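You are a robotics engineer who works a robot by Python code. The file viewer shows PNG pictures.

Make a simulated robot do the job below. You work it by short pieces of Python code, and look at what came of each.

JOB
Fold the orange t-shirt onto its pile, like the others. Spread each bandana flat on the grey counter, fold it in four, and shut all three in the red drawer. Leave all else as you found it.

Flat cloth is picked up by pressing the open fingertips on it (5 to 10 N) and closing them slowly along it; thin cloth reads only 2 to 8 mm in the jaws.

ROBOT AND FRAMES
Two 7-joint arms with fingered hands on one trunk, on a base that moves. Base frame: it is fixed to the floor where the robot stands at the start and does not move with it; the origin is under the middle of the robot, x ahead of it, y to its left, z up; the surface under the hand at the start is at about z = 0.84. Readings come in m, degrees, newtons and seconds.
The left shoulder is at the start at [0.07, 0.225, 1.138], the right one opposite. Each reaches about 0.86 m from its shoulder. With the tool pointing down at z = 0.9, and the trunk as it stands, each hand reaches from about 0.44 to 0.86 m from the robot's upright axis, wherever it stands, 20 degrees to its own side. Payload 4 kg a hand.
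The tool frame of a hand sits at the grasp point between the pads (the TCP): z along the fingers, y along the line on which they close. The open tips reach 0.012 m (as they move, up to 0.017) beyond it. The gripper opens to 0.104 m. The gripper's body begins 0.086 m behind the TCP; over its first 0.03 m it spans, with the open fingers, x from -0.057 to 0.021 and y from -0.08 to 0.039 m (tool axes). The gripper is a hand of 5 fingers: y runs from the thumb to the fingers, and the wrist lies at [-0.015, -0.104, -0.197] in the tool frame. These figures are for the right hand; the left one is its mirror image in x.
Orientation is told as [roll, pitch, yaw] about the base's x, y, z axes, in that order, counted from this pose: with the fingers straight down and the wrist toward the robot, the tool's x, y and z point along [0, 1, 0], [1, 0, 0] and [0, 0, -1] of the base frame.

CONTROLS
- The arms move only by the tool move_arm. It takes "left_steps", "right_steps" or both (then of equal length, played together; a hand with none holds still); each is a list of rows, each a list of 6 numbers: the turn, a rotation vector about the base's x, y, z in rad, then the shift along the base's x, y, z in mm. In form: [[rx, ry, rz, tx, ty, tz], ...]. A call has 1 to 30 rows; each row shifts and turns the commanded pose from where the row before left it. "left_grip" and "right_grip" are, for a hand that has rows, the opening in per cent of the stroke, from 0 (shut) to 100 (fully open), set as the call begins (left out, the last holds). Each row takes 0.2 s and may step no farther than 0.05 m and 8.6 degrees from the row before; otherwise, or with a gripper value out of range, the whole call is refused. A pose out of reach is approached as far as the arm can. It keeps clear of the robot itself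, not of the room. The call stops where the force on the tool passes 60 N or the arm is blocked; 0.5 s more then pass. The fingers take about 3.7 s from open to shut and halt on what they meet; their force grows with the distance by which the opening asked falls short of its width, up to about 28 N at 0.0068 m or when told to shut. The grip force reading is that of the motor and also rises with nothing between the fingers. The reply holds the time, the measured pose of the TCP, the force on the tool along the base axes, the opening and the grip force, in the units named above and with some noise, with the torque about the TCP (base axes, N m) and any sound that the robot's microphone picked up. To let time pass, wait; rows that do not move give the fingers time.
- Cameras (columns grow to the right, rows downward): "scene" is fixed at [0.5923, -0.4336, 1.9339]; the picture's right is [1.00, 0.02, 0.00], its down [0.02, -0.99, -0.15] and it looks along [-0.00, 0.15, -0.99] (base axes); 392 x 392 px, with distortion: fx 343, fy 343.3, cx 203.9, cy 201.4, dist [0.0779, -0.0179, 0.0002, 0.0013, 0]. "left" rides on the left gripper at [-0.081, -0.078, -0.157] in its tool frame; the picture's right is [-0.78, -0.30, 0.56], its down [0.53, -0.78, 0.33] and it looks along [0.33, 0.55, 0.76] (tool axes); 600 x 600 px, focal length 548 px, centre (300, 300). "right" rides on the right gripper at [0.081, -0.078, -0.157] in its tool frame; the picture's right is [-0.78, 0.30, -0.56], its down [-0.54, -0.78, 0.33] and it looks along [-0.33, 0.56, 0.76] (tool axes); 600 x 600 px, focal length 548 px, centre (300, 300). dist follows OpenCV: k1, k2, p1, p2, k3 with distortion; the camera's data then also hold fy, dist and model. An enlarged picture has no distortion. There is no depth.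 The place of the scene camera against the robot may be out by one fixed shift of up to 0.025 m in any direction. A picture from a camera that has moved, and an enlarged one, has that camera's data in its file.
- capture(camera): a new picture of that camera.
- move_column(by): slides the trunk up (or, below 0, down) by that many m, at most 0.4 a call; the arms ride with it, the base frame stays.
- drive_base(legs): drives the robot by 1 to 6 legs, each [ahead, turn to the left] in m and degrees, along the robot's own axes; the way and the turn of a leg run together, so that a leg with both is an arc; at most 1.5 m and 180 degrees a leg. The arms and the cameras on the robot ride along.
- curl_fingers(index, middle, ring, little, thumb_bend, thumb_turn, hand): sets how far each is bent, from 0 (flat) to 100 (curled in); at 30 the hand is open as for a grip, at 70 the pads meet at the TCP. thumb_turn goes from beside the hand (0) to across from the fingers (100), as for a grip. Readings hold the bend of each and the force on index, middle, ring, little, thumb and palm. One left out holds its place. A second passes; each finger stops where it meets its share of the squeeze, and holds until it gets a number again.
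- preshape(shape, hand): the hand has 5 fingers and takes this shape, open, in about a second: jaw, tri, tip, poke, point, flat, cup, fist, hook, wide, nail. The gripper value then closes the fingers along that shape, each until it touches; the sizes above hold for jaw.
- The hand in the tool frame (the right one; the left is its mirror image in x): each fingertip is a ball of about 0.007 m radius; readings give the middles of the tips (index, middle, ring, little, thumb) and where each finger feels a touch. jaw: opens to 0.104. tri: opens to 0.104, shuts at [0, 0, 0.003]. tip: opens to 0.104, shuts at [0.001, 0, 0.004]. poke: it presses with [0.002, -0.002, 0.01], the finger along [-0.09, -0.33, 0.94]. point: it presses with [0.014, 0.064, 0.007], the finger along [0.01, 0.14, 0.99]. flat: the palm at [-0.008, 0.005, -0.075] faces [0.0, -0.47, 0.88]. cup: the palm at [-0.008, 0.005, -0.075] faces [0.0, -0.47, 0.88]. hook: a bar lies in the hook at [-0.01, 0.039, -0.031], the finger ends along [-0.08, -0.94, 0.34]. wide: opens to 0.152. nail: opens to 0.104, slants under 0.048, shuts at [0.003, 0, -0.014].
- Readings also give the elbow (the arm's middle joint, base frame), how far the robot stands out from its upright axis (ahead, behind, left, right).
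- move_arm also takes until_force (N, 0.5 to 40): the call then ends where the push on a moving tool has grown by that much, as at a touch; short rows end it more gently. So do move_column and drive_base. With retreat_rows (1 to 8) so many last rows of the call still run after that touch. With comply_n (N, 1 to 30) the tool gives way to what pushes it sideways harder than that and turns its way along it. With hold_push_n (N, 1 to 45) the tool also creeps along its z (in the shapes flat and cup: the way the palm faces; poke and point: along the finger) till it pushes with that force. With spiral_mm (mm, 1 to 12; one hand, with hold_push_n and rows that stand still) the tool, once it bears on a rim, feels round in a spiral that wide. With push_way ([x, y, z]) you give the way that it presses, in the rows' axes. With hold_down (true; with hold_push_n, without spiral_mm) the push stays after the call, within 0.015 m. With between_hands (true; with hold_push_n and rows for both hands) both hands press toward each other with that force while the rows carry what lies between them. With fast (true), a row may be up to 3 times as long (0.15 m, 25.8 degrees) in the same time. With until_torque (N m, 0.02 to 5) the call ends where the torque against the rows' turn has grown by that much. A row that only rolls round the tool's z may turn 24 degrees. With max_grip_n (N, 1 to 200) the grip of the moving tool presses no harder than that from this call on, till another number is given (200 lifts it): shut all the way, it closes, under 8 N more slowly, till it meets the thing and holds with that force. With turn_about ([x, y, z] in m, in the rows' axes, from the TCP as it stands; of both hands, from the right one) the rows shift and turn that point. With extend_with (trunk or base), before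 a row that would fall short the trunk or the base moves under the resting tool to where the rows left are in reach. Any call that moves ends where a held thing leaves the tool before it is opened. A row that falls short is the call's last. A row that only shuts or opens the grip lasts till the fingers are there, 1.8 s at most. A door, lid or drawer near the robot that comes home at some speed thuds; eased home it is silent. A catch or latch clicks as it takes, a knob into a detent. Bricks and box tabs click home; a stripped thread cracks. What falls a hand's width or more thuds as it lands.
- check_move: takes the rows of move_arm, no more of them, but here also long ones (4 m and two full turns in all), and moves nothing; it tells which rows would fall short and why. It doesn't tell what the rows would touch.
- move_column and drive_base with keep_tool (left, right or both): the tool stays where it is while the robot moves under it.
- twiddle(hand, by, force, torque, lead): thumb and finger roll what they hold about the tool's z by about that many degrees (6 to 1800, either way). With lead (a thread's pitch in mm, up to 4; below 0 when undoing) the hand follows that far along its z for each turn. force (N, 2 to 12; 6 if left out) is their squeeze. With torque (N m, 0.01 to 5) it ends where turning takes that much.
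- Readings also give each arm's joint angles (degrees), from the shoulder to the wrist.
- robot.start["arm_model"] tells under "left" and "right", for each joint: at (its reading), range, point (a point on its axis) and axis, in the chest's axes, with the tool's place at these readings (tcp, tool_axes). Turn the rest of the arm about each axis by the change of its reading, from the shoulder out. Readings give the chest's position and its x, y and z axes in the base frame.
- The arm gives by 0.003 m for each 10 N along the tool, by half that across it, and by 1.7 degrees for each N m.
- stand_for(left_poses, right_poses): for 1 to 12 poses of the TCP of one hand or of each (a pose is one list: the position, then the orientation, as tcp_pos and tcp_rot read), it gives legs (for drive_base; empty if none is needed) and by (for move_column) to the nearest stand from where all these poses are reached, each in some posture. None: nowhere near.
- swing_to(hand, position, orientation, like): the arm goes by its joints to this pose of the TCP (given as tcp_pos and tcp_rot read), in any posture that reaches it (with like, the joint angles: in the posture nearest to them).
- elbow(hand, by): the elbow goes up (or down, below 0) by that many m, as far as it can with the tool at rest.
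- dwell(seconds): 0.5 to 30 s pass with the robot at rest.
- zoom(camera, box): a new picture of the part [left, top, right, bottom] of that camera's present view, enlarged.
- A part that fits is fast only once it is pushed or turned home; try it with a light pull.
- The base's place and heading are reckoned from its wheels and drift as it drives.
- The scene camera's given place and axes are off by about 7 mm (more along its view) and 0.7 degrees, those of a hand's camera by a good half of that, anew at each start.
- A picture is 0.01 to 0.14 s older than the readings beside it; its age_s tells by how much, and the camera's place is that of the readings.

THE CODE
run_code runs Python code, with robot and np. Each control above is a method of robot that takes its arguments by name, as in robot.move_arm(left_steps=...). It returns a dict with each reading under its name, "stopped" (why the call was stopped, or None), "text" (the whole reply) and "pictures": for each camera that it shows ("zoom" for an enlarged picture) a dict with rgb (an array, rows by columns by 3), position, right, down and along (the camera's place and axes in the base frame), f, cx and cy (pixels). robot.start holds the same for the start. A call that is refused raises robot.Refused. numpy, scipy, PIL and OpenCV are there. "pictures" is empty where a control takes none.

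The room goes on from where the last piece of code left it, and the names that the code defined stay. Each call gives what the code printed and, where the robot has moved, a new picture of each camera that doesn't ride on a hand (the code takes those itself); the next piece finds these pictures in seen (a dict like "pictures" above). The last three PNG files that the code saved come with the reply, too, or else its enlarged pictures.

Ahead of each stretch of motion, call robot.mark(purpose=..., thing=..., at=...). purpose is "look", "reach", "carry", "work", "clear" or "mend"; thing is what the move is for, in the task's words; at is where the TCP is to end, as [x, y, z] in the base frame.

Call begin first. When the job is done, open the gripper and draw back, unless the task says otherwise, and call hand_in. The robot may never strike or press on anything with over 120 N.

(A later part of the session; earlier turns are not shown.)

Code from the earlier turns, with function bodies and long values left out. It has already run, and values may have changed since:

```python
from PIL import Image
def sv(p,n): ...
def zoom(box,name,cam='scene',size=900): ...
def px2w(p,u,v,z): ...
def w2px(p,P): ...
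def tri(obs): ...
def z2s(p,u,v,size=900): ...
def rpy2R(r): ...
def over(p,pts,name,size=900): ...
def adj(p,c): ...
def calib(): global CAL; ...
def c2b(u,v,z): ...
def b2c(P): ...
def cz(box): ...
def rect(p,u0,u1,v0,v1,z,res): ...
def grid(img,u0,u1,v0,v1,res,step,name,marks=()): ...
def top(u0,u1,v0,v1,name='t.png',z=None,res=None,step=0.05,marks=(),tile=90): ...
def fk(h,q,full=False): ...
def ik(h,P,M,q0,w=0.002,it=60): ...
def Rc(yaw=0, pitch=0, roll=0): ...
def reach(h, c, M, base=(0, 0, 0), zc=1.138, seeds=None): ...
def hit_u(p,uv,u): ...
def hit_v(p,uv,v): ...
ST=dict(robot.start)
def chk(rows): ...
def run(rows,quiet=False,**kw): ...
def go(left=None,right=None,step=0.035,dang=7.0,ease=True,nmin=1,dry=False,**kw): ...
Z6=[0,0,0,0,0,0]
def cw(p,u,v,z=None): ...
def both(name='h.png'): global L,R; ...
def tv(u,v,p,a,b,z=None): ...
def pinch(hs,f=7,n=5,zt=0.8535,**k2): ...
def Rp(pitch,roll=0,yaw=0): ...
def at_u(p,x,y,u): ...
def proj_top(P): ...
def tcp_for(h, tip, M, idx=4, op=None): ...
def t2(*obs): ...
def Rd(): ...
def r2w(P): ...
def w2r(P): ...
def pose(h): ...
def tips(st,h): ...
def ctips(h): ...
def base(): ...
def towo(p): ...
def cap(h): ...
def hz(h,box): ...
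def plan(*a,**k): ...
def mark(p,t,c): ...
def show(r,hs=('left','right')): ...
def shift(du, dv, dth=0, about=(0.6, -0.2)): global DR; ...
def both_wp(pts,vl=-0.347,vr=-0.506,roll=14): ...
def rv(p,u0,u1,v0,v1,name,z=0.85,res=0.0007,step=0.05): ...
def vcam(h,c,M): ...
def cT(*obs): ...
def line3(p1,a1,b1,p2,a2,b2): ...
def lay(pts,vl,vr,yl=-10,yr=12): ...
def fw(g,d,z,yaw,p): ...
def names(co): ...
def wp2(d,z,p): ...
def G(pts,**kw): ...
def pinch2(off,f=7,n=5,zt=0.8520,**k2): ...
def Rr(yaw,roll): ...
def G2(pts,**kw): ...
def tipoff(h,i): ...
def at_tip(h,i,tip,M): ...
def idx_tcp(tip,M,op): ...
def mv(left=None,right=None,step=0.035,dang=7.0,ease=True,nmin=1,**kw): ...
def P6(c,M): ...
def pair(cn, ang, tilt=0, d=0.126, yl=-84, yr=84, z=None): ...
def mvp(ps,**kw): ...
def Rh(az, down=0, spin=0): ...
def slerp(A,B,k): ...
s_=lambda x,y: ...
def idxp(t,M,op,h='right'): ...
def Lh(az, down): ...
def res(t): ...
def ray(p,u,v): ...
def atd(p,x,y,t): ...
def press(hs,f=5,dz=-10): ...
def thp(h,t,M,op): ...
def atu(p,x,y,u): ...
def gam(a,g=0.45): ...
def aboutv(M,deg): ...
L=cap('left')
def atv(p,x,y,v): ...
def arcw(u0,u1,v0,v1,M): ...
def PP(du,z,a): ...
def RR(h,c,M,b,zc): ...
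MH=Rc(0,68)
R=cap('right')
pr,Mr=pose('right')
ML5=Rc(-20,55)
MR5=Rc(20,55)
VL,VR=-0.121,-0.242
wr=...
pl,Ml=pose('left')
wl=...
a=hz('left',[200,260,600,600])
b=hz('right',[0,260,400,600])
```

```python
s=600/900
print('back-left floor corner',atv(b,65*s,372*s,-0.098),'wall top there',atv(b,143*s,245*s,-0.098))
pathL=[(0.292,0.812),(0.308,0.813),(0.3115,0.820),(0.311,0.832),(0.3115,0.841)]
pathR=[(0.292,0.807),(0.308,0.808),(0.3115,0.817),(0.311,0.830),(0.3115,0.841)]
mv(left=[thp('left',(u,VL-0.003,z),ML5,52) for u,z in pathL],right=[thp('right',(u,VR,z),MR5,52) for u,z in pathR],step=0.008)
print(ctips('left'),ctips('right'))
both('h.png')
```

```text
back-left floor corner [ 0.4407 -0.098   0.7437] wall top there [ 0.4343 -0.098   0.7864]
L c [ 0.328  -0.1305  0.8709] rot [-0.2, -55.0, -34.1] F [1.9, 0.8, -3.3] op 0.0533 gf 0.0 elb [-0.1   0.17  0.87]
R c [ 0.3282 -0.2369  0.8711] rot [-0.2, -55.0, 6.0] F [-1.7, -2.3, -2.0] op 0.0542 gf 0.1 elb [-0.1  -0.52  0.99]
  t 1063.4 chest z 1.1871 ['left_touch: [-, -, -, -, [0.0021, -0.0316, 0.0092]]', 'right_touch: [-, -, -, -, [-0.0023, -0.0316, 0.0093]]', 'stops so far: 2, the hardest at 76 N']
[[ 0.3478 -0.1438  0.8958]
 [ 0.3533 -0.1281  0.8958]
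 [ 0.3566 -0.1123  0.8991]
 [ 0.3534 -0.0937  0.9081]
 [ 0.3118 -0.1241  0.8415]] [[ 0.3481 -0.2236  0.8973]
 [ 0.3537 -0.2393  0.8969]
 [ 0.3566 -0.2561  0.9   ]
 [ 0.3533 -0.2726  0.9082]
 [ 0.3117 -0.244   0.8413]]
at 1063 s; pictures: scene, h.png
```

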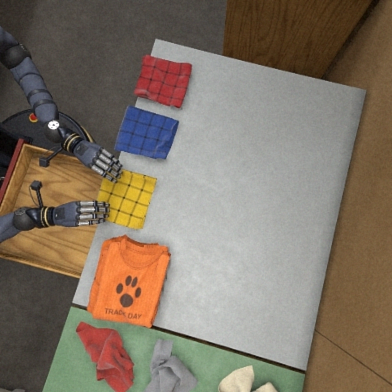

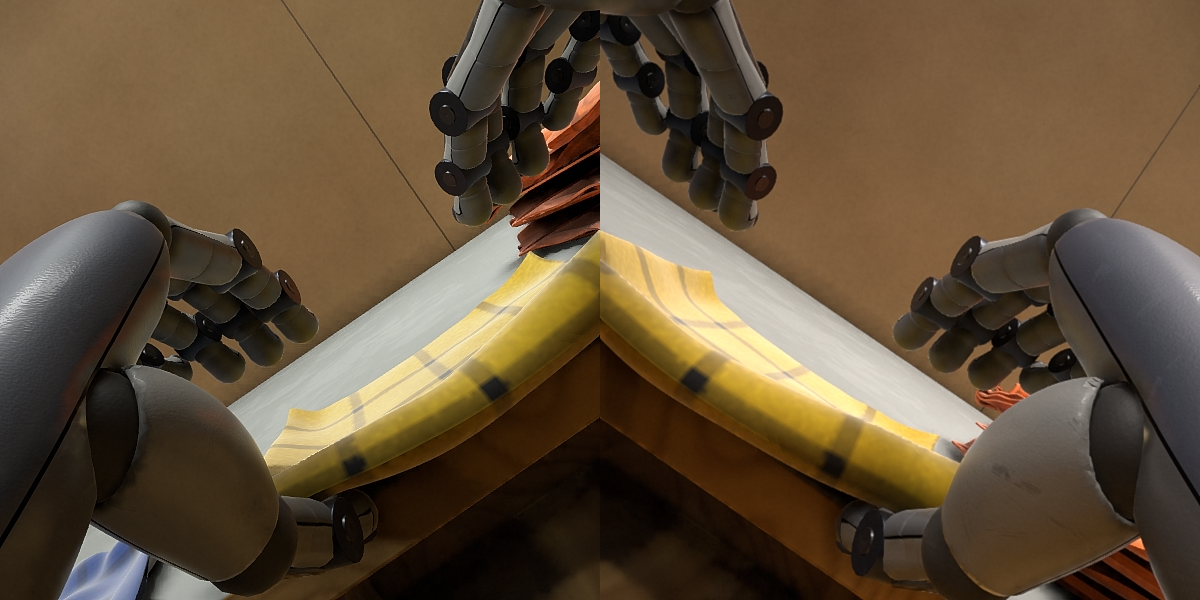

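```python
VL=-0.124
path=[(0.3115,0.847,35),(0.314,0.852,18),(0.320,0.855,0)]
mv(left=[thp('left',(u,VL,z),ML5,o) for u,z,o in path],right=[thp('right',(u,VR,z),MR5,o) for u,z,o in path],nmin=9,ease=False,left_grip=0,right_grip=0)
show(robot.move_arm(left_steps=[Z6]*2,right_steps=[Z6]*2))
both('h.png')
top(0.25,0.50,-0.33,-0.03,'t.png',z=0.85)
```

```text
L c [ 0.3218 -0.1246  0.8628] rot [0.3, -55.5, -35.0] F [3.2, 1.6, -0.7] op 0.0118 gf 19.1 elb [-0.11  0.18  0.87]
R c [ 0.3219 -0.2409  0.8627] rot [0.7, -55.1, 5.2] F [-2.7, -1.7, 0.2] op 0.0094 gf 9.0 elb [-0.1  -0.52  0.99]
  t 1065.6 chest z 1.1871 ['stops so far: 2, the hardest at 76 N']
L c [ 0.3218 -0.1247  0.8629] rot [0.3, -55.5, -35.0] F [3.2, 1.0, -0.9] op 0.0 gf 12.5 elb [-0.11  0.18  0.87]
R c [ 0.3218 -0.2411  0.8627] rot [0.6, -55.1, 5.3] F [-2.3, -0.4, -0.5] op 0.0 gf 13.1 elb [-0.1  -0.52  0.99]
  t 1066.5 chest z 1.1871 ['right_touch: [-, -, -, -, [0.0044, -0.0201, 0.0115]]', 'stops so far: 2, the hardest at 76 N']
top: u=0.500-row*0.00030, v=-0.030-col*0.00030
at 1067 s; pictures: scene, h.png, t.png
```

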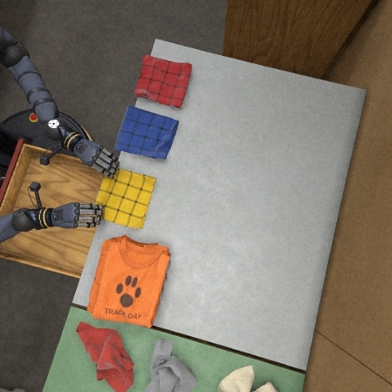

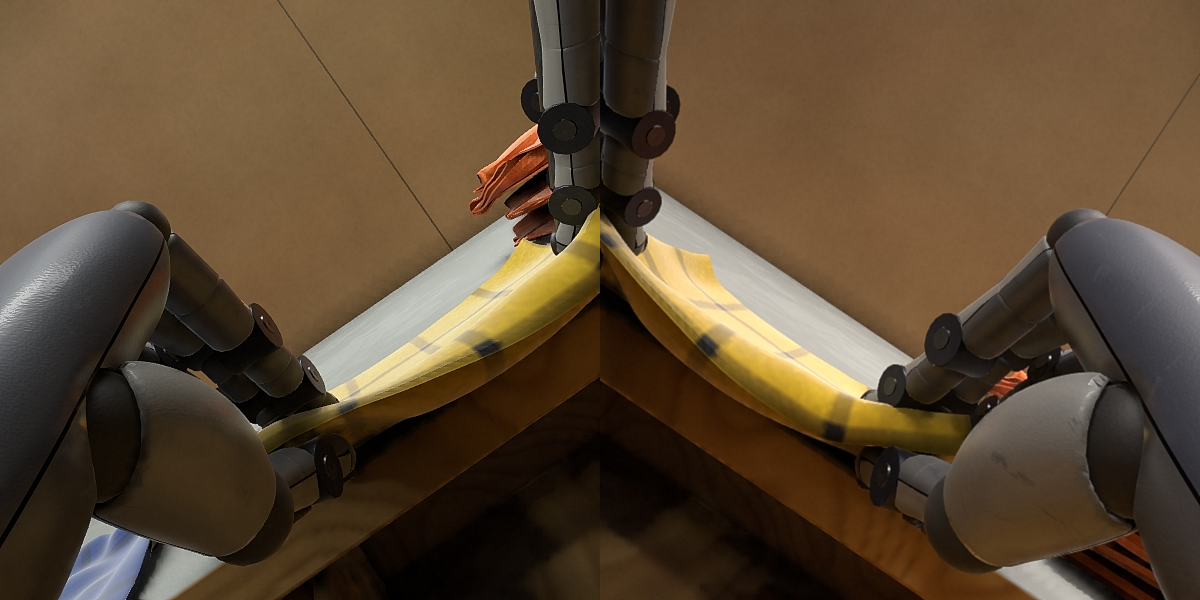

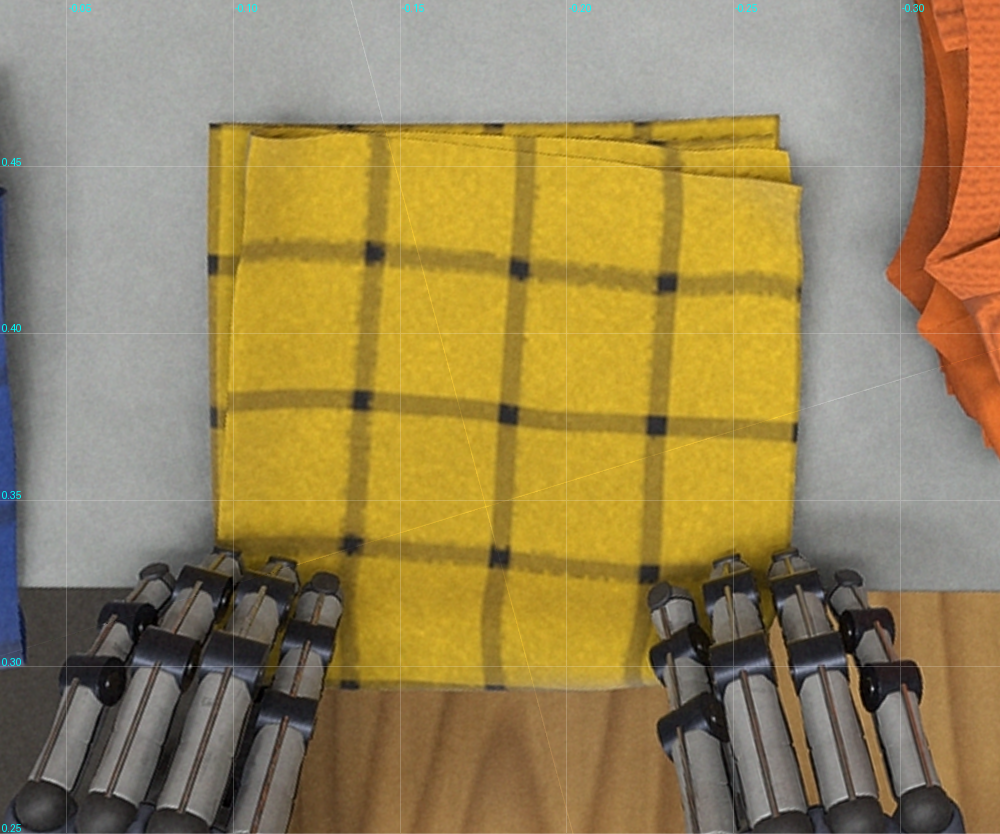

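```python
print(ctips('left'),ctips('right'),ST['left_finger forces'],ST['right_finger forces'],ST['left_fingertips'],ST['right_fingertips'])
pl,Ml=pose('left'); pr,Mr=pose('right')
d=np.array([0,0,0.008])
mv(left=[(tuple(pl+d),ML5)],right=[(tuple(pr+d),MR5)],nmin=4,ease=False,left_grip=0,right_grip=0)
print(ctips('left'),ctips('right'),ST['left_finger forces'],ST['right_finger forces'],ST['left_fingertips'],ST['right_fingertips'])
a=hz('left',[200,300,450,550]); b=hz('right',[150,300,400,550])
Image.fromarray(np.hstack([gam(a['rgb']),gam(b['rgb'])])).resize((1600,800),Image.LANCZOS).save('h.png')
```

```text
[[ 0.321  -0.1283  0.8597]
 [ 0.3265 -0.1147  0.8583]
 [ 0.3309 -0.0996  0.8615]
 [ 0.3282 -0.0814  0.8716]
 [ 0.3154 -0.1222  0.8487]] [[ 0.3202 -0.2322  0.86  ]
 [ 0.3291 -0.25    0.8606]
 [ 0.3313 -0.2672  0.8621]
 [ 0.3274 -0.2846  0.8706]
 [ 0.3151 -0.2418  0.8476]] [0.0, 0.1, 0.0, 0.0, 0.1, 0.1] [0.0, 0.0, 0.0, 0.0, 0.7, 0.0] [[-0.0037, -0.0023, 0.0022], [0.011, -0.0033, 0.0034], [0.0267, -0.0014, 0.0006], [0.0428, 0.0019, -0.0124], [0.0, -0.0156, 0.0024]] [[0.0089, -0.0013, 0.0029], [-0.0109, 0.0005, 0.0043], [-0.0278, -0.0004, 0.0002], [-0.0427, 0.0012, -0.0126], [0.0015, -0.0161, 0.0033]]
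L c [ 0.3222 -0.1247  0.8709] rot [0.5, -54.8, -34.7] F [3.8, 1.3, -1.9] op 0.0 gf 12.7 elb [-0.1   0.18  0.87]
R c [ 0.3217 -0.2408  0.871 ] rot [-0.3, -55.0, 6.0] F [-2.2, -0.5, -1.2] op 0.0 gf 13.0 elb [-0.1  -0.53  0.99]
  t 1067.7 chest z 1.1871 ['stops so far: 2, the hardest at 76 N']
[[ 0.3234 -0.1283  0.8681]
 [ 0.3278 -0.1149  0.8673]
 [ 0.3311 -0.0995  0.8695]
 [ 0.3284 -0.0814  0.8798]
 [ 0.3156 -0.1222  0.8568]] [[ 0.3207 -0.2323  0.8681]
 [ 0.329  -0.2497  0.869 ]
 [ 0.3312 -0.2669  0.8706]
 [ 0.3273 -0.2842  0.8793]
 [ 0.3151 -0.2417  0.8559]] [0.2, 0.0, 0.1, 0.0, 0.1, 0.0] [0.1, 0.0, 0.0, 0.0, 0.0, 0.0] [[-0.003, -0.0009, 0.0035], [0.0111, -0.0019, 0.0036], [0.0267, -0.0014, 0.0006], [0.0428, 0.0019, -0.0124], [0.0, -0.0156, 0.0024]] [[0.0083, -0.0012, 0.0033], [-0.0109, 0.0005, 0.0043], [-0.0278, -0.0004, 0.0002], [-0.0427, 0.0012, -0.0126], [0.0015, -0.0161, 0.0033]]
at 1068 s; pictures: scene, h.png
```

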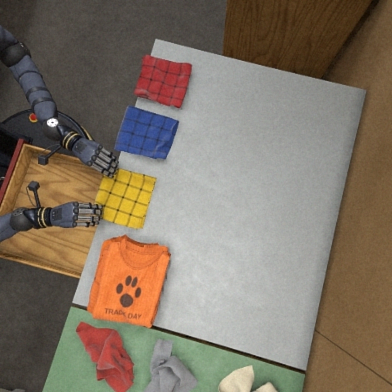

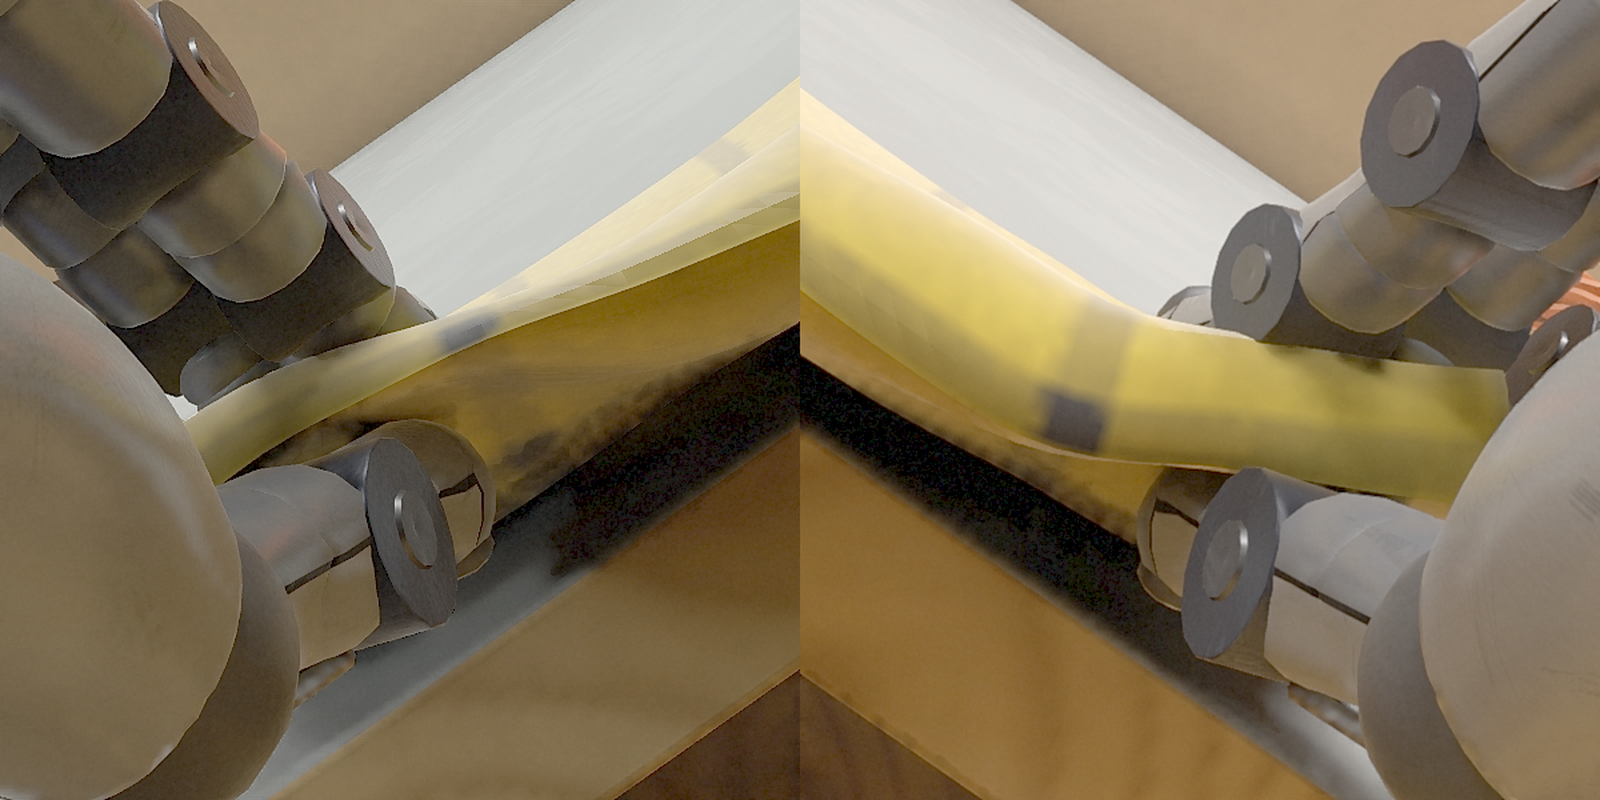

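```python
mark('mend','yellow bandana',pose('right')[0])
show(robot.move_arm(left_steps=[Z6]*2,right_steps=[Z6]*2,left_grip=12,right_grip=12))
pl,Ml=pose('left'); pr,Mr=pose('right')
d=np.array([0.001,0,-0.003])
mv(left=[(tuple(pl+d),ML5)],right=[(tuple(pr+d),MR5)],nmin=5,ease=False,left_grip=0,right_grip=0)
print(ST['left_fingertips'],ST['right_fingertips'])
a=hz('left',[200,300,450,550]); b=hz('right',[150,300,400,550])
Image.fromarray(np.hstack([gam(a['rgb']),gam(b['rgb'])])).resize((1600,800),Image.LANCZOS).save('h.png')
top(0.25,0.50,-0.33,-0.03,'t.png',z=0.85)
```

```text
L c [ 0.3221 -0.1247  0.8706] rot [0.4, -54.7, -34.6] F [3.9, 1.4, -2.0] op 0.0139 gf 0.0 elb [-0.1   0.18  0.87]
R c [ 0.3218 -0.2411  0.8705] rot [-0.2, -55.0, 5.9] F [-2.8, -1.0, -0.8] op 0.0137 gf 0.1 elb [-0.1  -0.53  0.99]
  t 1068.9 chest z 1.1871 ['stops so far: 2, the hardest at 76 N']
L c [ 0.3228 -0.1242  0.868 ] rot [-0.3, -55.0, -34.0] F [3.5, 0.4, -0.1] op 0.0 gf 27.6 elb [-0.11  0.18  0.87]
R c [ 0.3229 -0.241   0.8682] rot [-0.2, -55.0, 5.9] F [-0.5, -1.2, -2.3] op 0.0 gf 28.2 elb [-0.1  -0.52  0.99]
  t 1070.4 chest z 1.1871 ['stops so far: 2, the hardest at 76 N']
[[-0.0065, 0.0028, 0.0037], [0.0131, 0.0031, 0.0055], [0.0278, 0.0002, -0.0002], [0.0428, 0.0029, -0.0133], [-0.0011, -0.01, 0.0038]] [[0.0064, 0.0059, 0.0048], [-0.0068, 0.0046, 0.0056], [-0.0278, 0.0, -0.0002], [-0.0425, 0.0014, -0.0124], [0.0009, -0.0096, 0.0047]]
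top: u=0.500-row*0.00030, v=-0.030-col*0.00030
at 1071 s; pictures: scene, h.png, t.png
```

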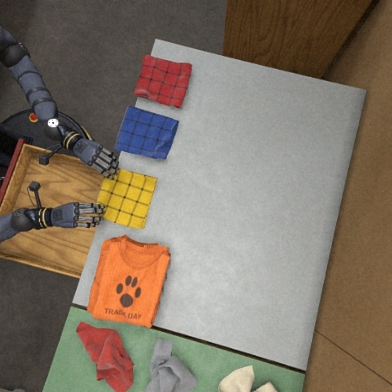

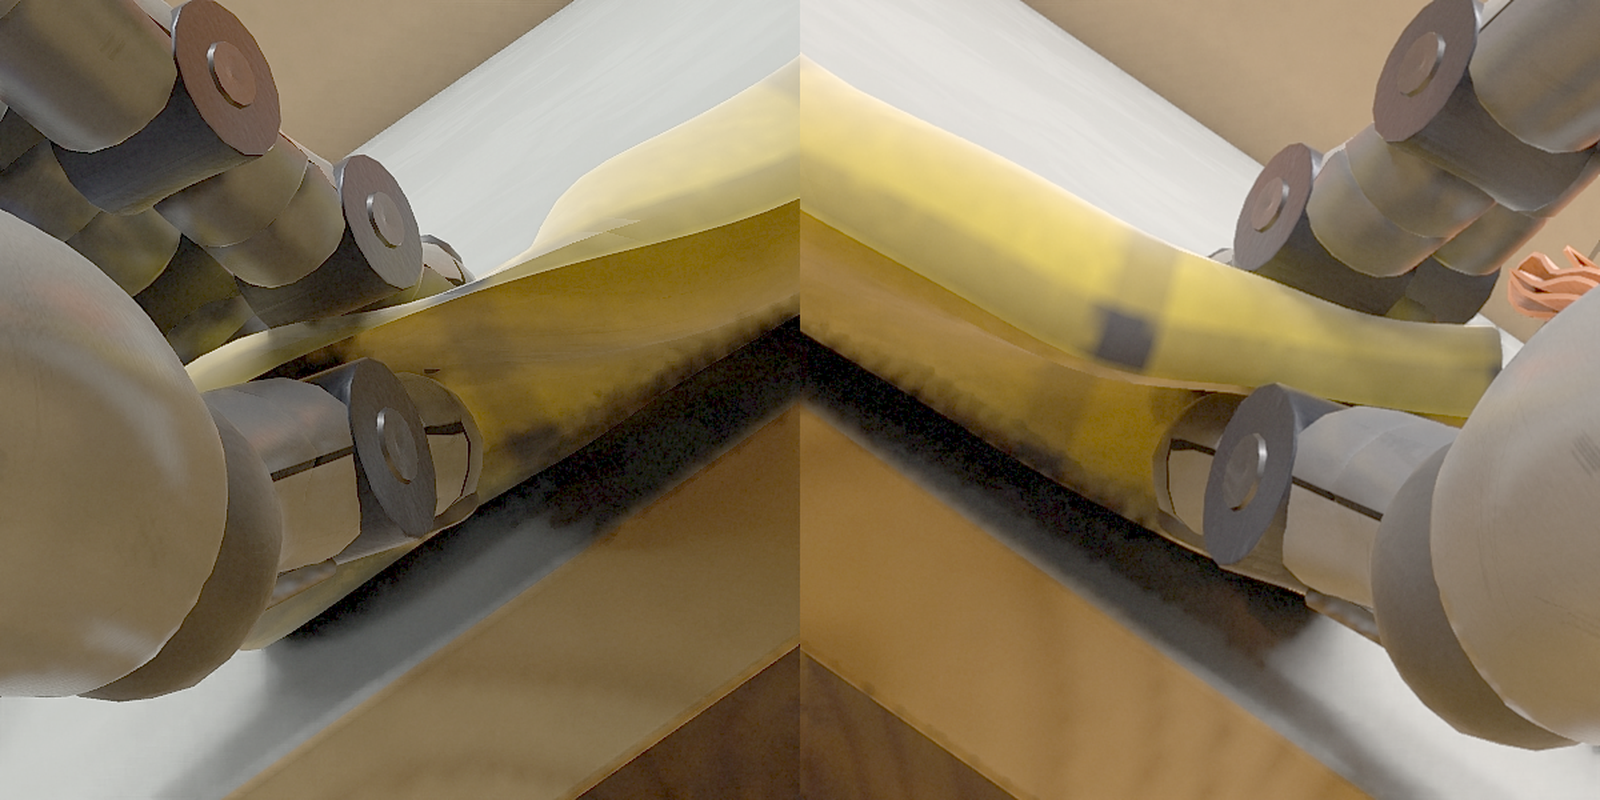

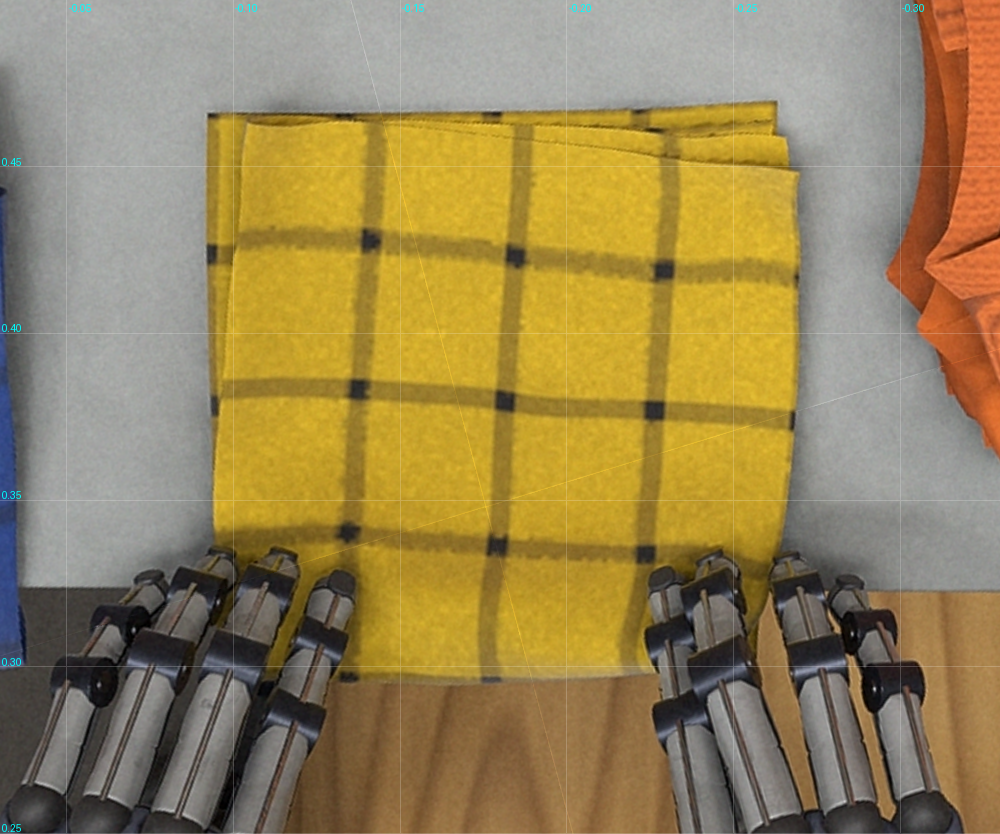

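```python
def W2(vl,vr,pts):
    return [((u,vl+dv,z),Rc(-20,p)) for u,dv,z,p in pts],[((u,vr+dv,z),Rc(20,p)) for u,dv,z,p in pts]
vl,vr=-0.1242,-0.241
p1=[(0.320,0,0.92,46),(0.308,-0.003,0.972,35),(0.294,-0.018,1.0,28),(0.290,-0.040,0.975,26),(0.293,-0.046,0.925,25)]
p2=[(0.287,-0.046,0.893,25),(0.215,-0.046,0.826,25),(0.172,-0.046,0.787,25),(0.150,-0.046,0.771,25)]
wl,wr=W2(vl,vr,p1+p2); go(left=wl,right=wr,step=0.018,dang=4,dry=True)
wl,wr=W2(vl,vr,p1)
mark('carry','yellow bandana',(0.15,vr-0.046,0.771))
mv(left=wl,right=wr,step=0.018,dang=4)
both('h.png')
```

```text
27 rows every row is in reach
left fingertips at the last pose, as now bent (base frame): [[0.115, -0.21, 0.768], [0.126, -0.195, 0.767], [0.131, -0.179, 0.771], [0.137, -0.164, 0.783], [0.11, -0.198, 0.763]]
right fingertips at the last pose, as now bent (base frame): [[0.093, -0.307, 0.768], [0.094, -0.322, 0.768], [0.089, -0.342, 0.77], [0.087, -0.357, 0.783], [0.08, -0.314, 0.763]]
L c [ 0.2929 -0.1702  0.9242] rot [0.0, -24.9, -34.4] F [2.9, 0.7, -0.3] op 0.0 gf 28.8 elb [0.01 0.16 0.93]
R c [ 0.2934 -0.2866  0.9239] rot [0.1, -25.1, 5.4] F [-1.0, -0.2, -0.7] op 0.0 gf 28.1 elb [-0.08 -0.58  1.12]
  t 1074.7 chest z 1.187 ['stops so far: 2, the hardest at 76 N']
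at 1075 s; pictures: scene, h.png
```

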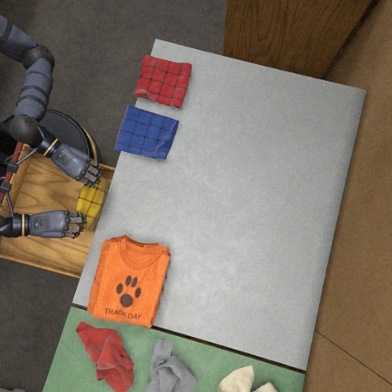

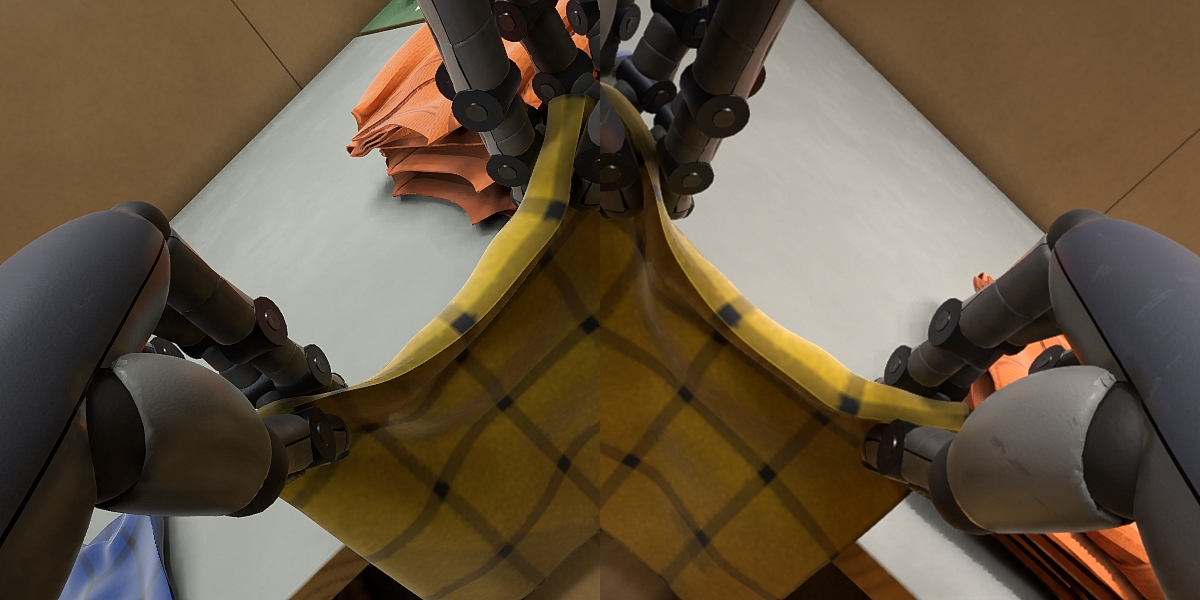

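```python
wl,wr=W2(vl,vr,p2)
mv(left=wl,right=wr,step=0.014,dang=4)
both('h.png')
top(0.0,0.36,-0.47,-0.07,'t.png',z=0.752)
```

```text
L c [ 0.1501 -0.1696  0.7719] rot [0.0, -25.0, -34.4] F [1.9, -0.6, -0.8] op 0.0 gf 28.2 elb [-0.11  0.2   0.87]
R c [ 0.1499 -0.2873  0.7723] rot [-0.2, -24.9, 5.8] F [-1.0, 0.6, 0.5] op 0.0 gf 28.4 elb [-0.15 -0.58  1.08]
  t 1080.1 chest z 1.1871 ['stops so far: 2, the hardest at 76 N']
top: u=0.360-row*0.00040, v=-0.070-col*0.00040
at 1080 s; pictures: scene, h.png, t.png
```

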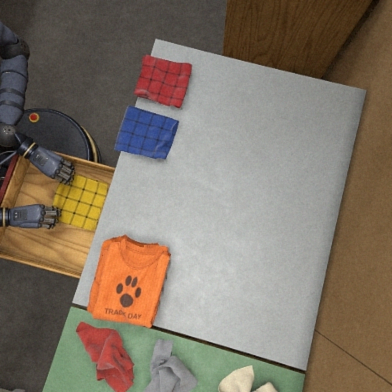

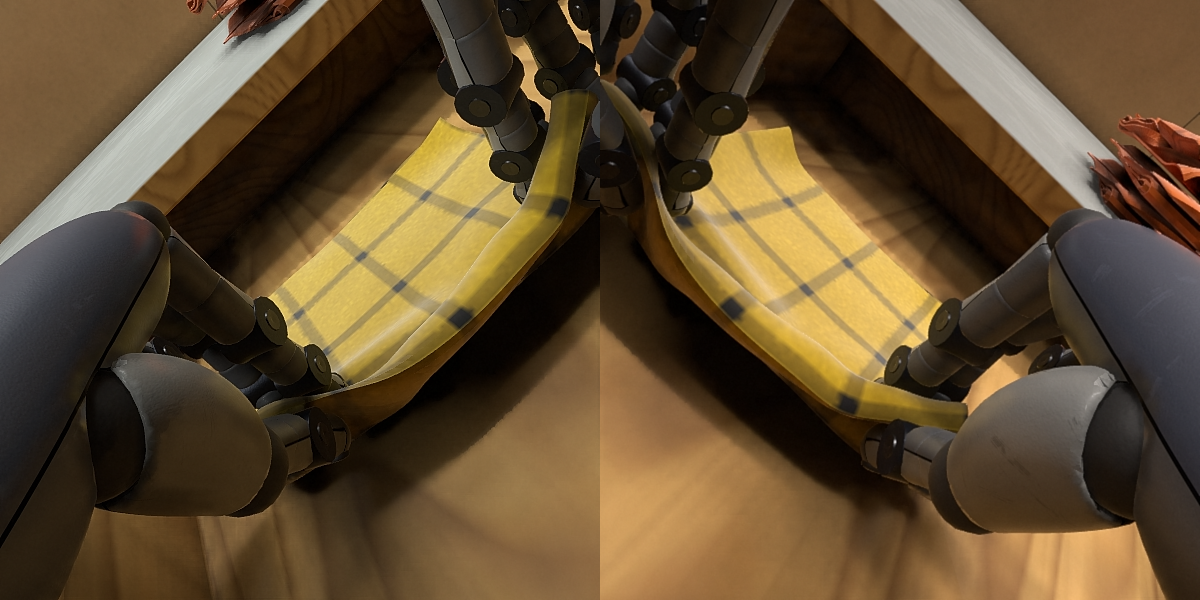

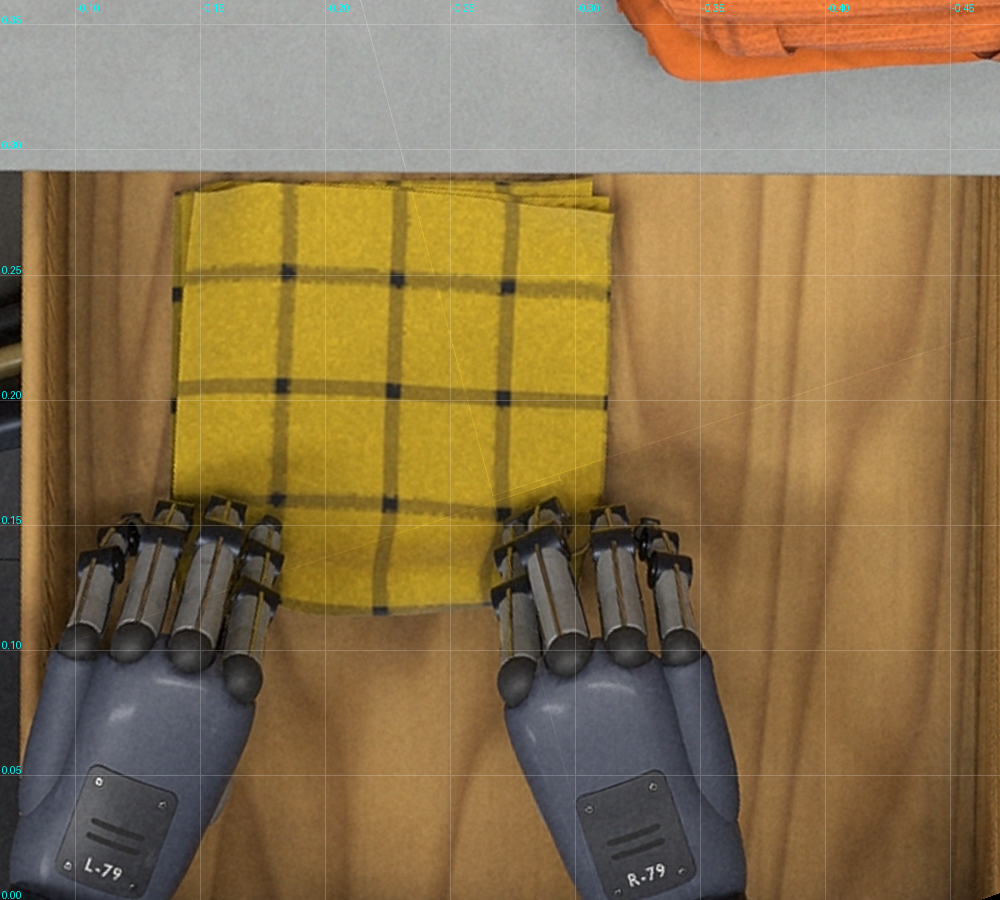

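```python
print(t2((L,362,257),(R,248,264)),t2((L,399,286),(R,207,289)))
wl,wr=W2(vl,vr,[(0.127,-0.046,0.776,24)])
mark('clear','yellow bandana',wr[-1][0])
mv(left=wl,right=wr,nmin=8,ease=False,left_grip=46,right_grip=46)
print(ctips('left')[4],ctips('right')[4])
both('h.png')
top(0.0,0.36,-0.47,-0.07,'t.png',z=0.752)
```

```text
(array([ 0.2477, -0.2293,  0.748 ]), array([0.0004, 0.0004])) (array([ 0.2006, -0.2276,  0.75  ]), array([0.0004, 0.0004]))
L c [ 0.1276 -0.1706  0.7755] rot [0.2, -24.3, -34.4] F [3.4, 1.3, -0.9] op 0.0475 gf 0.1 elb [-0.12  0.2   0.86]
R c [ 0.1265 -0.2874  0.7761] rot [-0.1, -23.9, 5.8] F [-0.7, -0.7, -1.8] op 0.0478 gf 0.0 elb [-0.16 -0.59  1.09]
  t 1081.9 chest z 1.1865 ['stops so far: 2, the hardest at 76 N']
[ 0.1015 -0.1609  0.7589] [ 0.0997 -0.2973  0.7601]
top: u=0.360-row*0.00040, v=-0.070-col*0.00040
at 1082 s; pictures: scene, h.png, t.png
```

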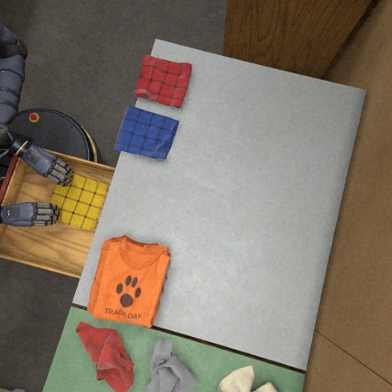

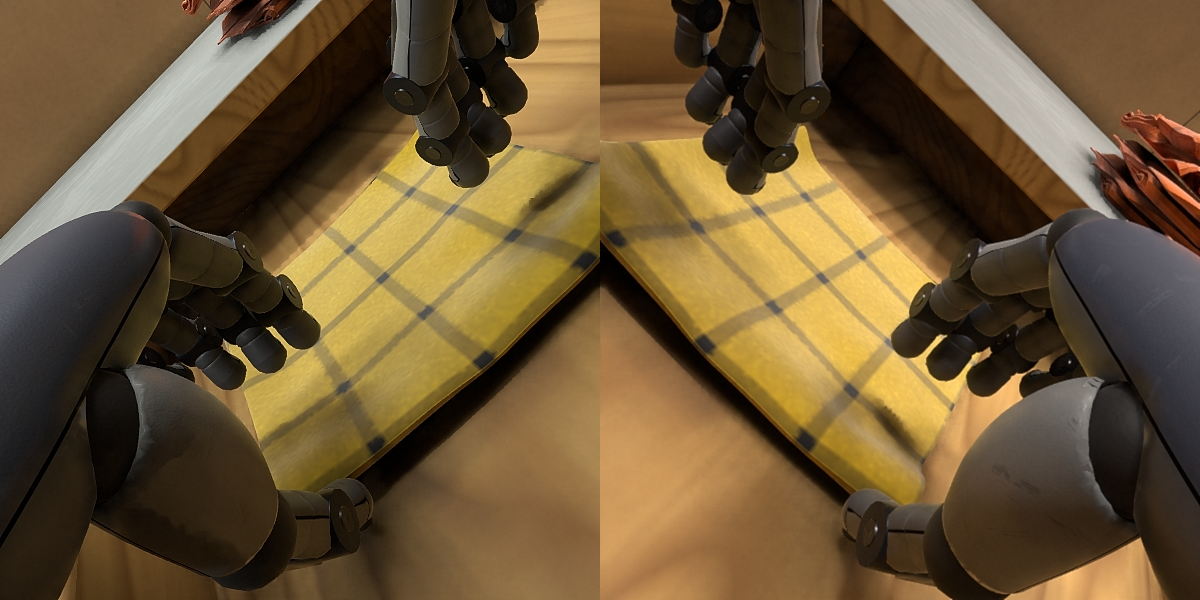

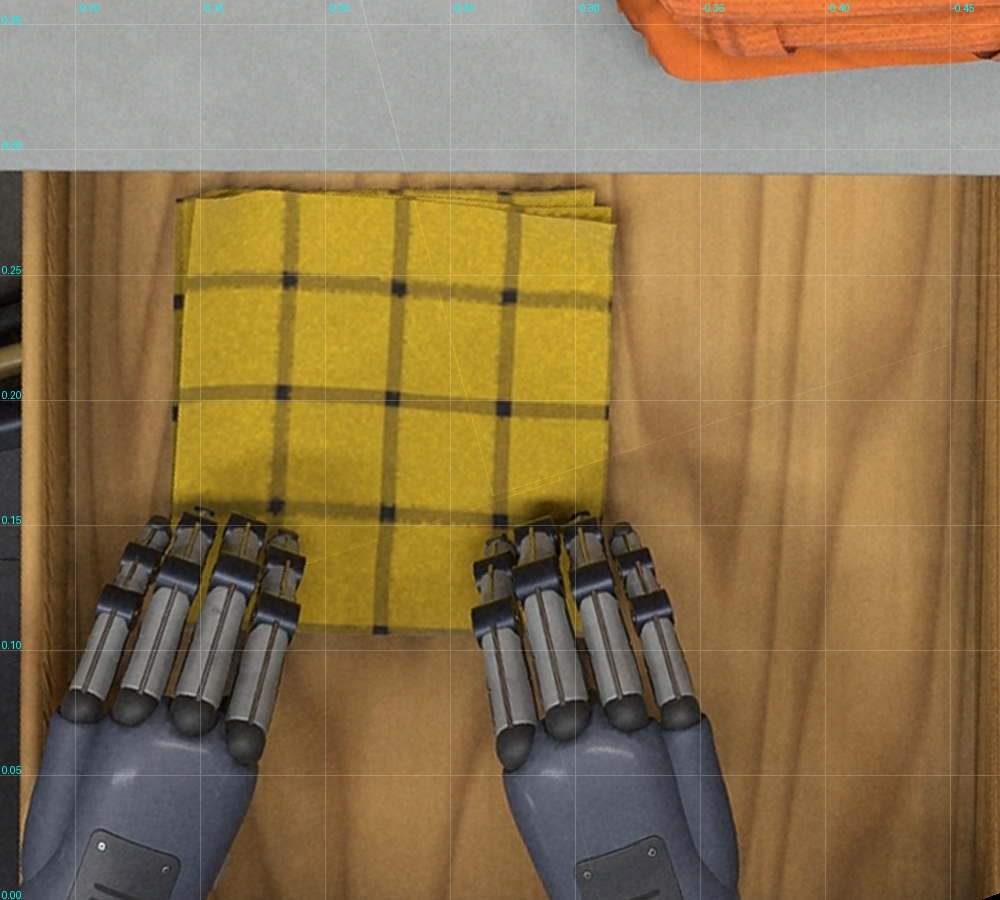

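```python
MLb=Rc(-20,51); MRb=Rc(20,51); VL,VR=0.099,-0.013
wl,wr=W2(vl,vr,[(0.116,-0.046,0.784,23),(0.122,-0.046,0.83,24),(0.165,-0.01,0.888,34)])
wl+=[((0.235,0.01,0.90),Rc(-20,46)),((0.268,0.085,0.875),MLb),thp('left',(0.266,VL+0.003,0.812),MLb,62)]
wr+=[((0.235,-0.105,0.90),Rc(20,46)),((0.268,-0.027,0.878),MRb),thp('right',(0.266,VR-0.003,0.812),MRb,62)]
go(left=wl,right=wr,step=0.03,dang=6,dry=True)
mark('reach','blue bandana',wr[-1][0])
mv(left=wl,right=wr,step=0.03,dang=6,left_grip=62,right_grip=62)
print(ctips('left'),ctips('right'))
both('h.png')
top(0.0,0.52,-0.36,0.36,'t.png',z=0.84)
```

```text
17 rows every row is in reach
left fingertips at the last pose, as now bent (base frame): [[0.329, 0.003, 0.866], [0.339, 0.017, 0.866], [0.346, 0.032, 0.87], [0.348, 0.049, 0.878], [0.299, 0.03, 0.818]]
right fingertips at the last pose, as now bent (base frame): [[0.31, -0.07, 0.866], [0.312, -0.087, 0.866], [0.311, -0.104, 0.869], [0.304, -0.12, 0.877], [0.271, -0.08, 0.817]]
L c [0.2876 0.0943 0.8449] rot [-0.5, -50.4, -34.0] F [2.8, 0.6, -2.0] op 0.0646 gf 0.1 elb [-0.16  0.37  0.92]
R c [ 0.2873 -0.0075  0.8446] rot [0.2, -51.1, 5.5] F [-2.9, -2.2, -1.6] op 0.0614 gf 0.0 elb [-0.03 -0.38  0.92]
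  t 1085.7 chest z 1.1872 ['stops so far: 2, the hardest at 76 N']
[[0.3114 0.0789 0.8723]
 [0.3179 0.095  0.8724]
 [0.3202 0.1124 0.8751]
 [0.3177 0.129  0.8847]
 [0.2657 0.1015 0.8119]] [[ 0.3116  0.0078  0.8726]
 [ 0.317  -0.008   0.8722]
 [ 0.3207 -0.0251  0.875 ]
 [ 0.318  -0.0426  0.8845]
 [ 0.2663 -0.0156  0.8113]]
top: u=0.520-row*0.00072, v=0.360-col*0.00072
at 1086 s; pictures: scene, h.png, t.png
```

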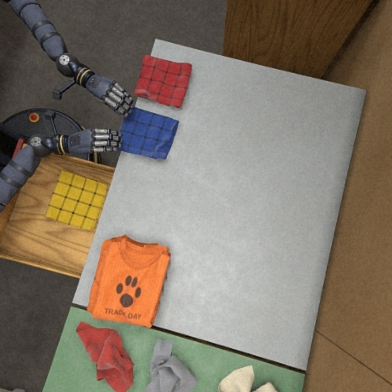

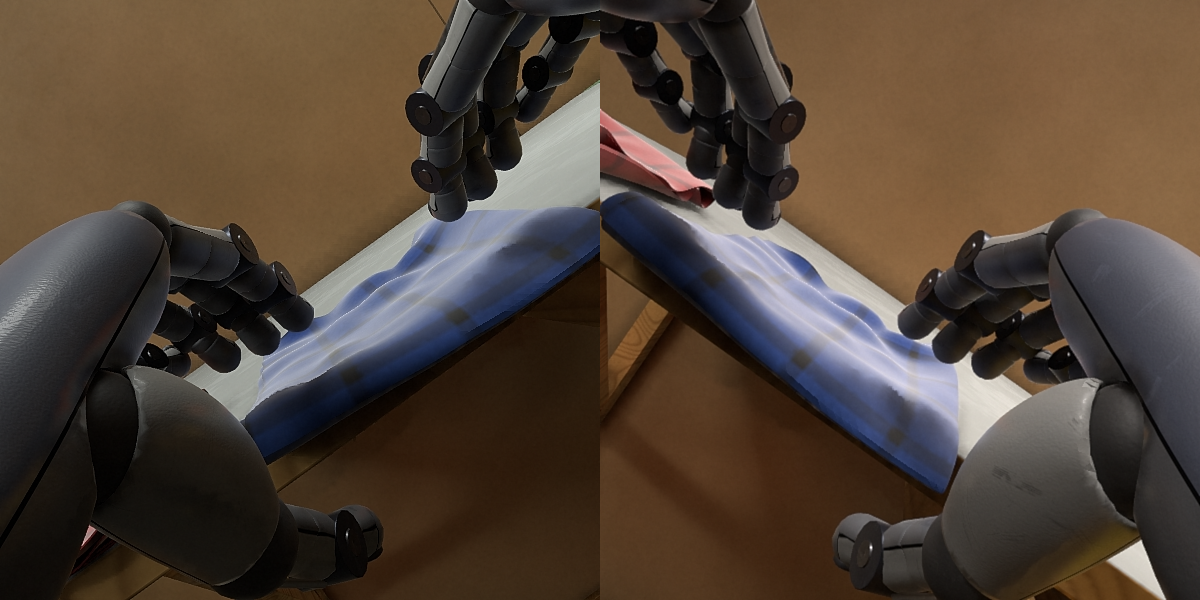

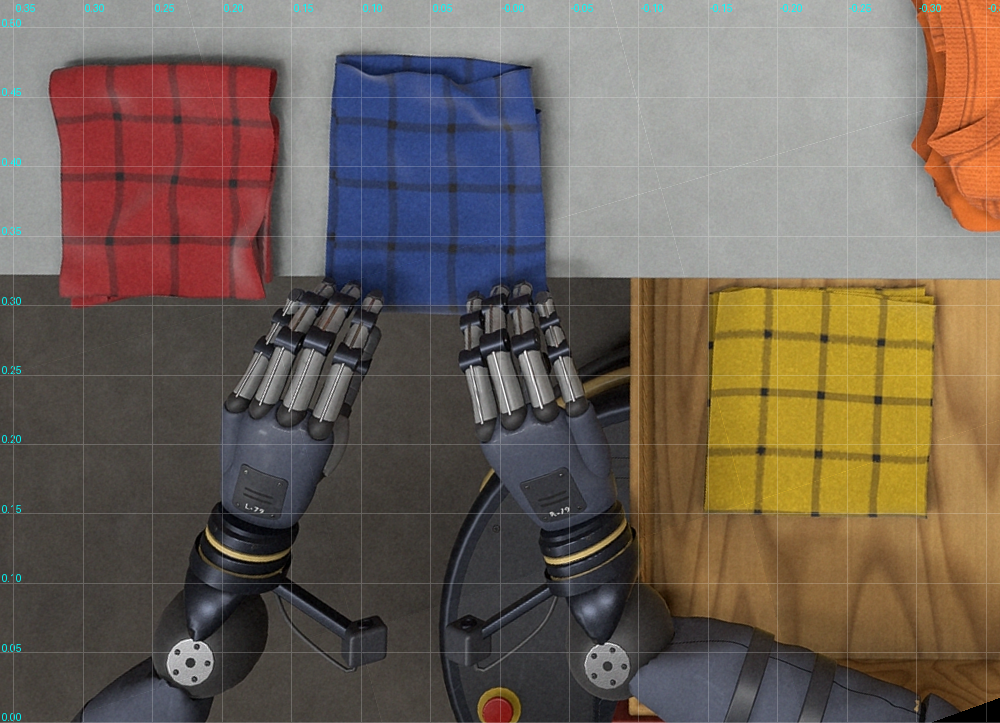

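```python
print(t2((L,351,360),(R,113,279)),t2((L,457,316),(R,200,358)))
for u in (0.298,0.306): print(atu(L,300,447,u),atu(L,370,405,u),atu(L,500,322,u),atu(R,290,463,u),atu(R,335,492,u))
print(atu(L,245,422,0.298),atu(L,268,462,0.298),atu(R,348,488,0.298),atu(R,5,205,0.30))
```

```text
(array([0.2866, 0.0726, 0.848 ]), array([0.003, 0.003])) (array([0.2916, 0.0332, 0.8398]), array([0.0009, 0.0009]))
[0.298  0.106  0.8336] [0.298  0.0764 0.8311] [0.298  0.0201 0.828 ] [ 0.298  -0.0148  0.8251] [ 0.298  -0.0342  0.826 ]
[0.306  0.1072 0.8314] [0.306  0.0764 0.8288] [0.306  0.0178 0.8255] [ 0.306  -0.016   0.8227] [ 0.306  -0.0361  0.8237]
[0.298  0.1168 0.8529] [0.298  0.1186 0.836 ] [ 0.298  -0.0371  0.83  ] [0.3    0.1253 0.8412]
at 1086 s; pictures: none, as the robot has not moved
```

```python
path=[(0.292,0.812),(0.3075,0.813),(0.3093,0.824),(0.3093,0.840),(0.3105,0.852)]
mv(left=[thp('left',(u,VL,z),MLb,62) for u,z in path],right=[thp('right',(u,VR,z),MRb,62) for u,z in path],step=0.009)
print(ctips('left')[4],ctips('right')[4])
both('h0.png')
path=[(0.313,0.856,42),(0.317,0.858,21),(0.320,0.859,0)]
mv(left=[thp('left',(u,VL,z),MLb,o) for u,z,o in path],right=[thp('right',(u,VR,z),MRb,o) for u,z,o in path],nmin=11,ease=False,left_grip=0,right_grip=0)
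show(robot.move_arm(left_steps=[Z6]*2,right_steps=[Z6]*2))
print(ST['left_fingertips'],ST['right_fingertips'])
both('h.png')
top(0.25,0.52,-0.10,0.20,'t.png',z=0.85)
```

```text
L c [0.3315 0.0917 0.885 ] rot [-0.1, -51.3, -34.2] F [3.3, 1.1, -1.3] op 0.0646 gf 0.1 elb [-0.1   0.38  0.94]
R c [ 0.3317 -0.0057  0.8844] rot [0.2, -51.1, 5.5] F [-2.3, -2.1, -2.1] op 0.0614 gf 0.1 elb [ 0.01 -0.38  0.94]
  t 1088.4 chest z 1.1869 ['stops so far: 2, the hardest at 76 N']
[0.3101 0.0988 0.8516] [ 0.3107 -0.0138  0.8511]
L c [0.3221 0.0981 0.867 ] rot [0.0, -51.4, -34.3] F [3.2, 0.0, -1.4] op 0.0 gf 19.1 elb [-0.12  0.37  0.93]
R c [ 0.3225 -0.0118  0.8667] rot [0.2, -51.1, 5.5] F [-1.9, -1.7, -1.4] op 0.0 gf 9.8 elb [-0.01 -0.38  0.94]
  t 1091.0 chest z 1.1869 ['stops so far: 2, the hardest at 76 N']
L c [0.3222 0.0979 0.8671] rot [-0.1, -51.4, -34.2] F [3.2, -0.1, -1.6] op 0.0 gf 28.1 elb [-0.12  0.37  0.93]
R c [ 0.3226 -0.0117  0.8668] rot [0.2, -51.1, 5.5] F [-1.8, -1.6, -1.4] op 0.0 gf 27.9 elb [-0.01 -0.38  0.94]
  t 1091.9 chest z 1.1869 ['stops so far: 2, the hardest at 76 N']
[[-0.0056, 0.0041, 0.0045], [0.0134, 0.0035, 0.0045], [0.0272, 0.0006, 0.0005], [0.0434, 0.04, -0.0117], [-0.0001, -0.0108, 0.0031]] [[0.0068, 0.0049, 0.0056], [-0.0107, -0.0003, 0.0037], [-0.0277, -0.0009, 0.001], [-0.0419, 0.002, -0.0128], [0.001, -0.0075, 0.0028]]
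top: u=0.520-row*0.00030, v=0.200-col*0.00030
at 1092 s; pictures: scene, h0.png, h.png, t.png
```

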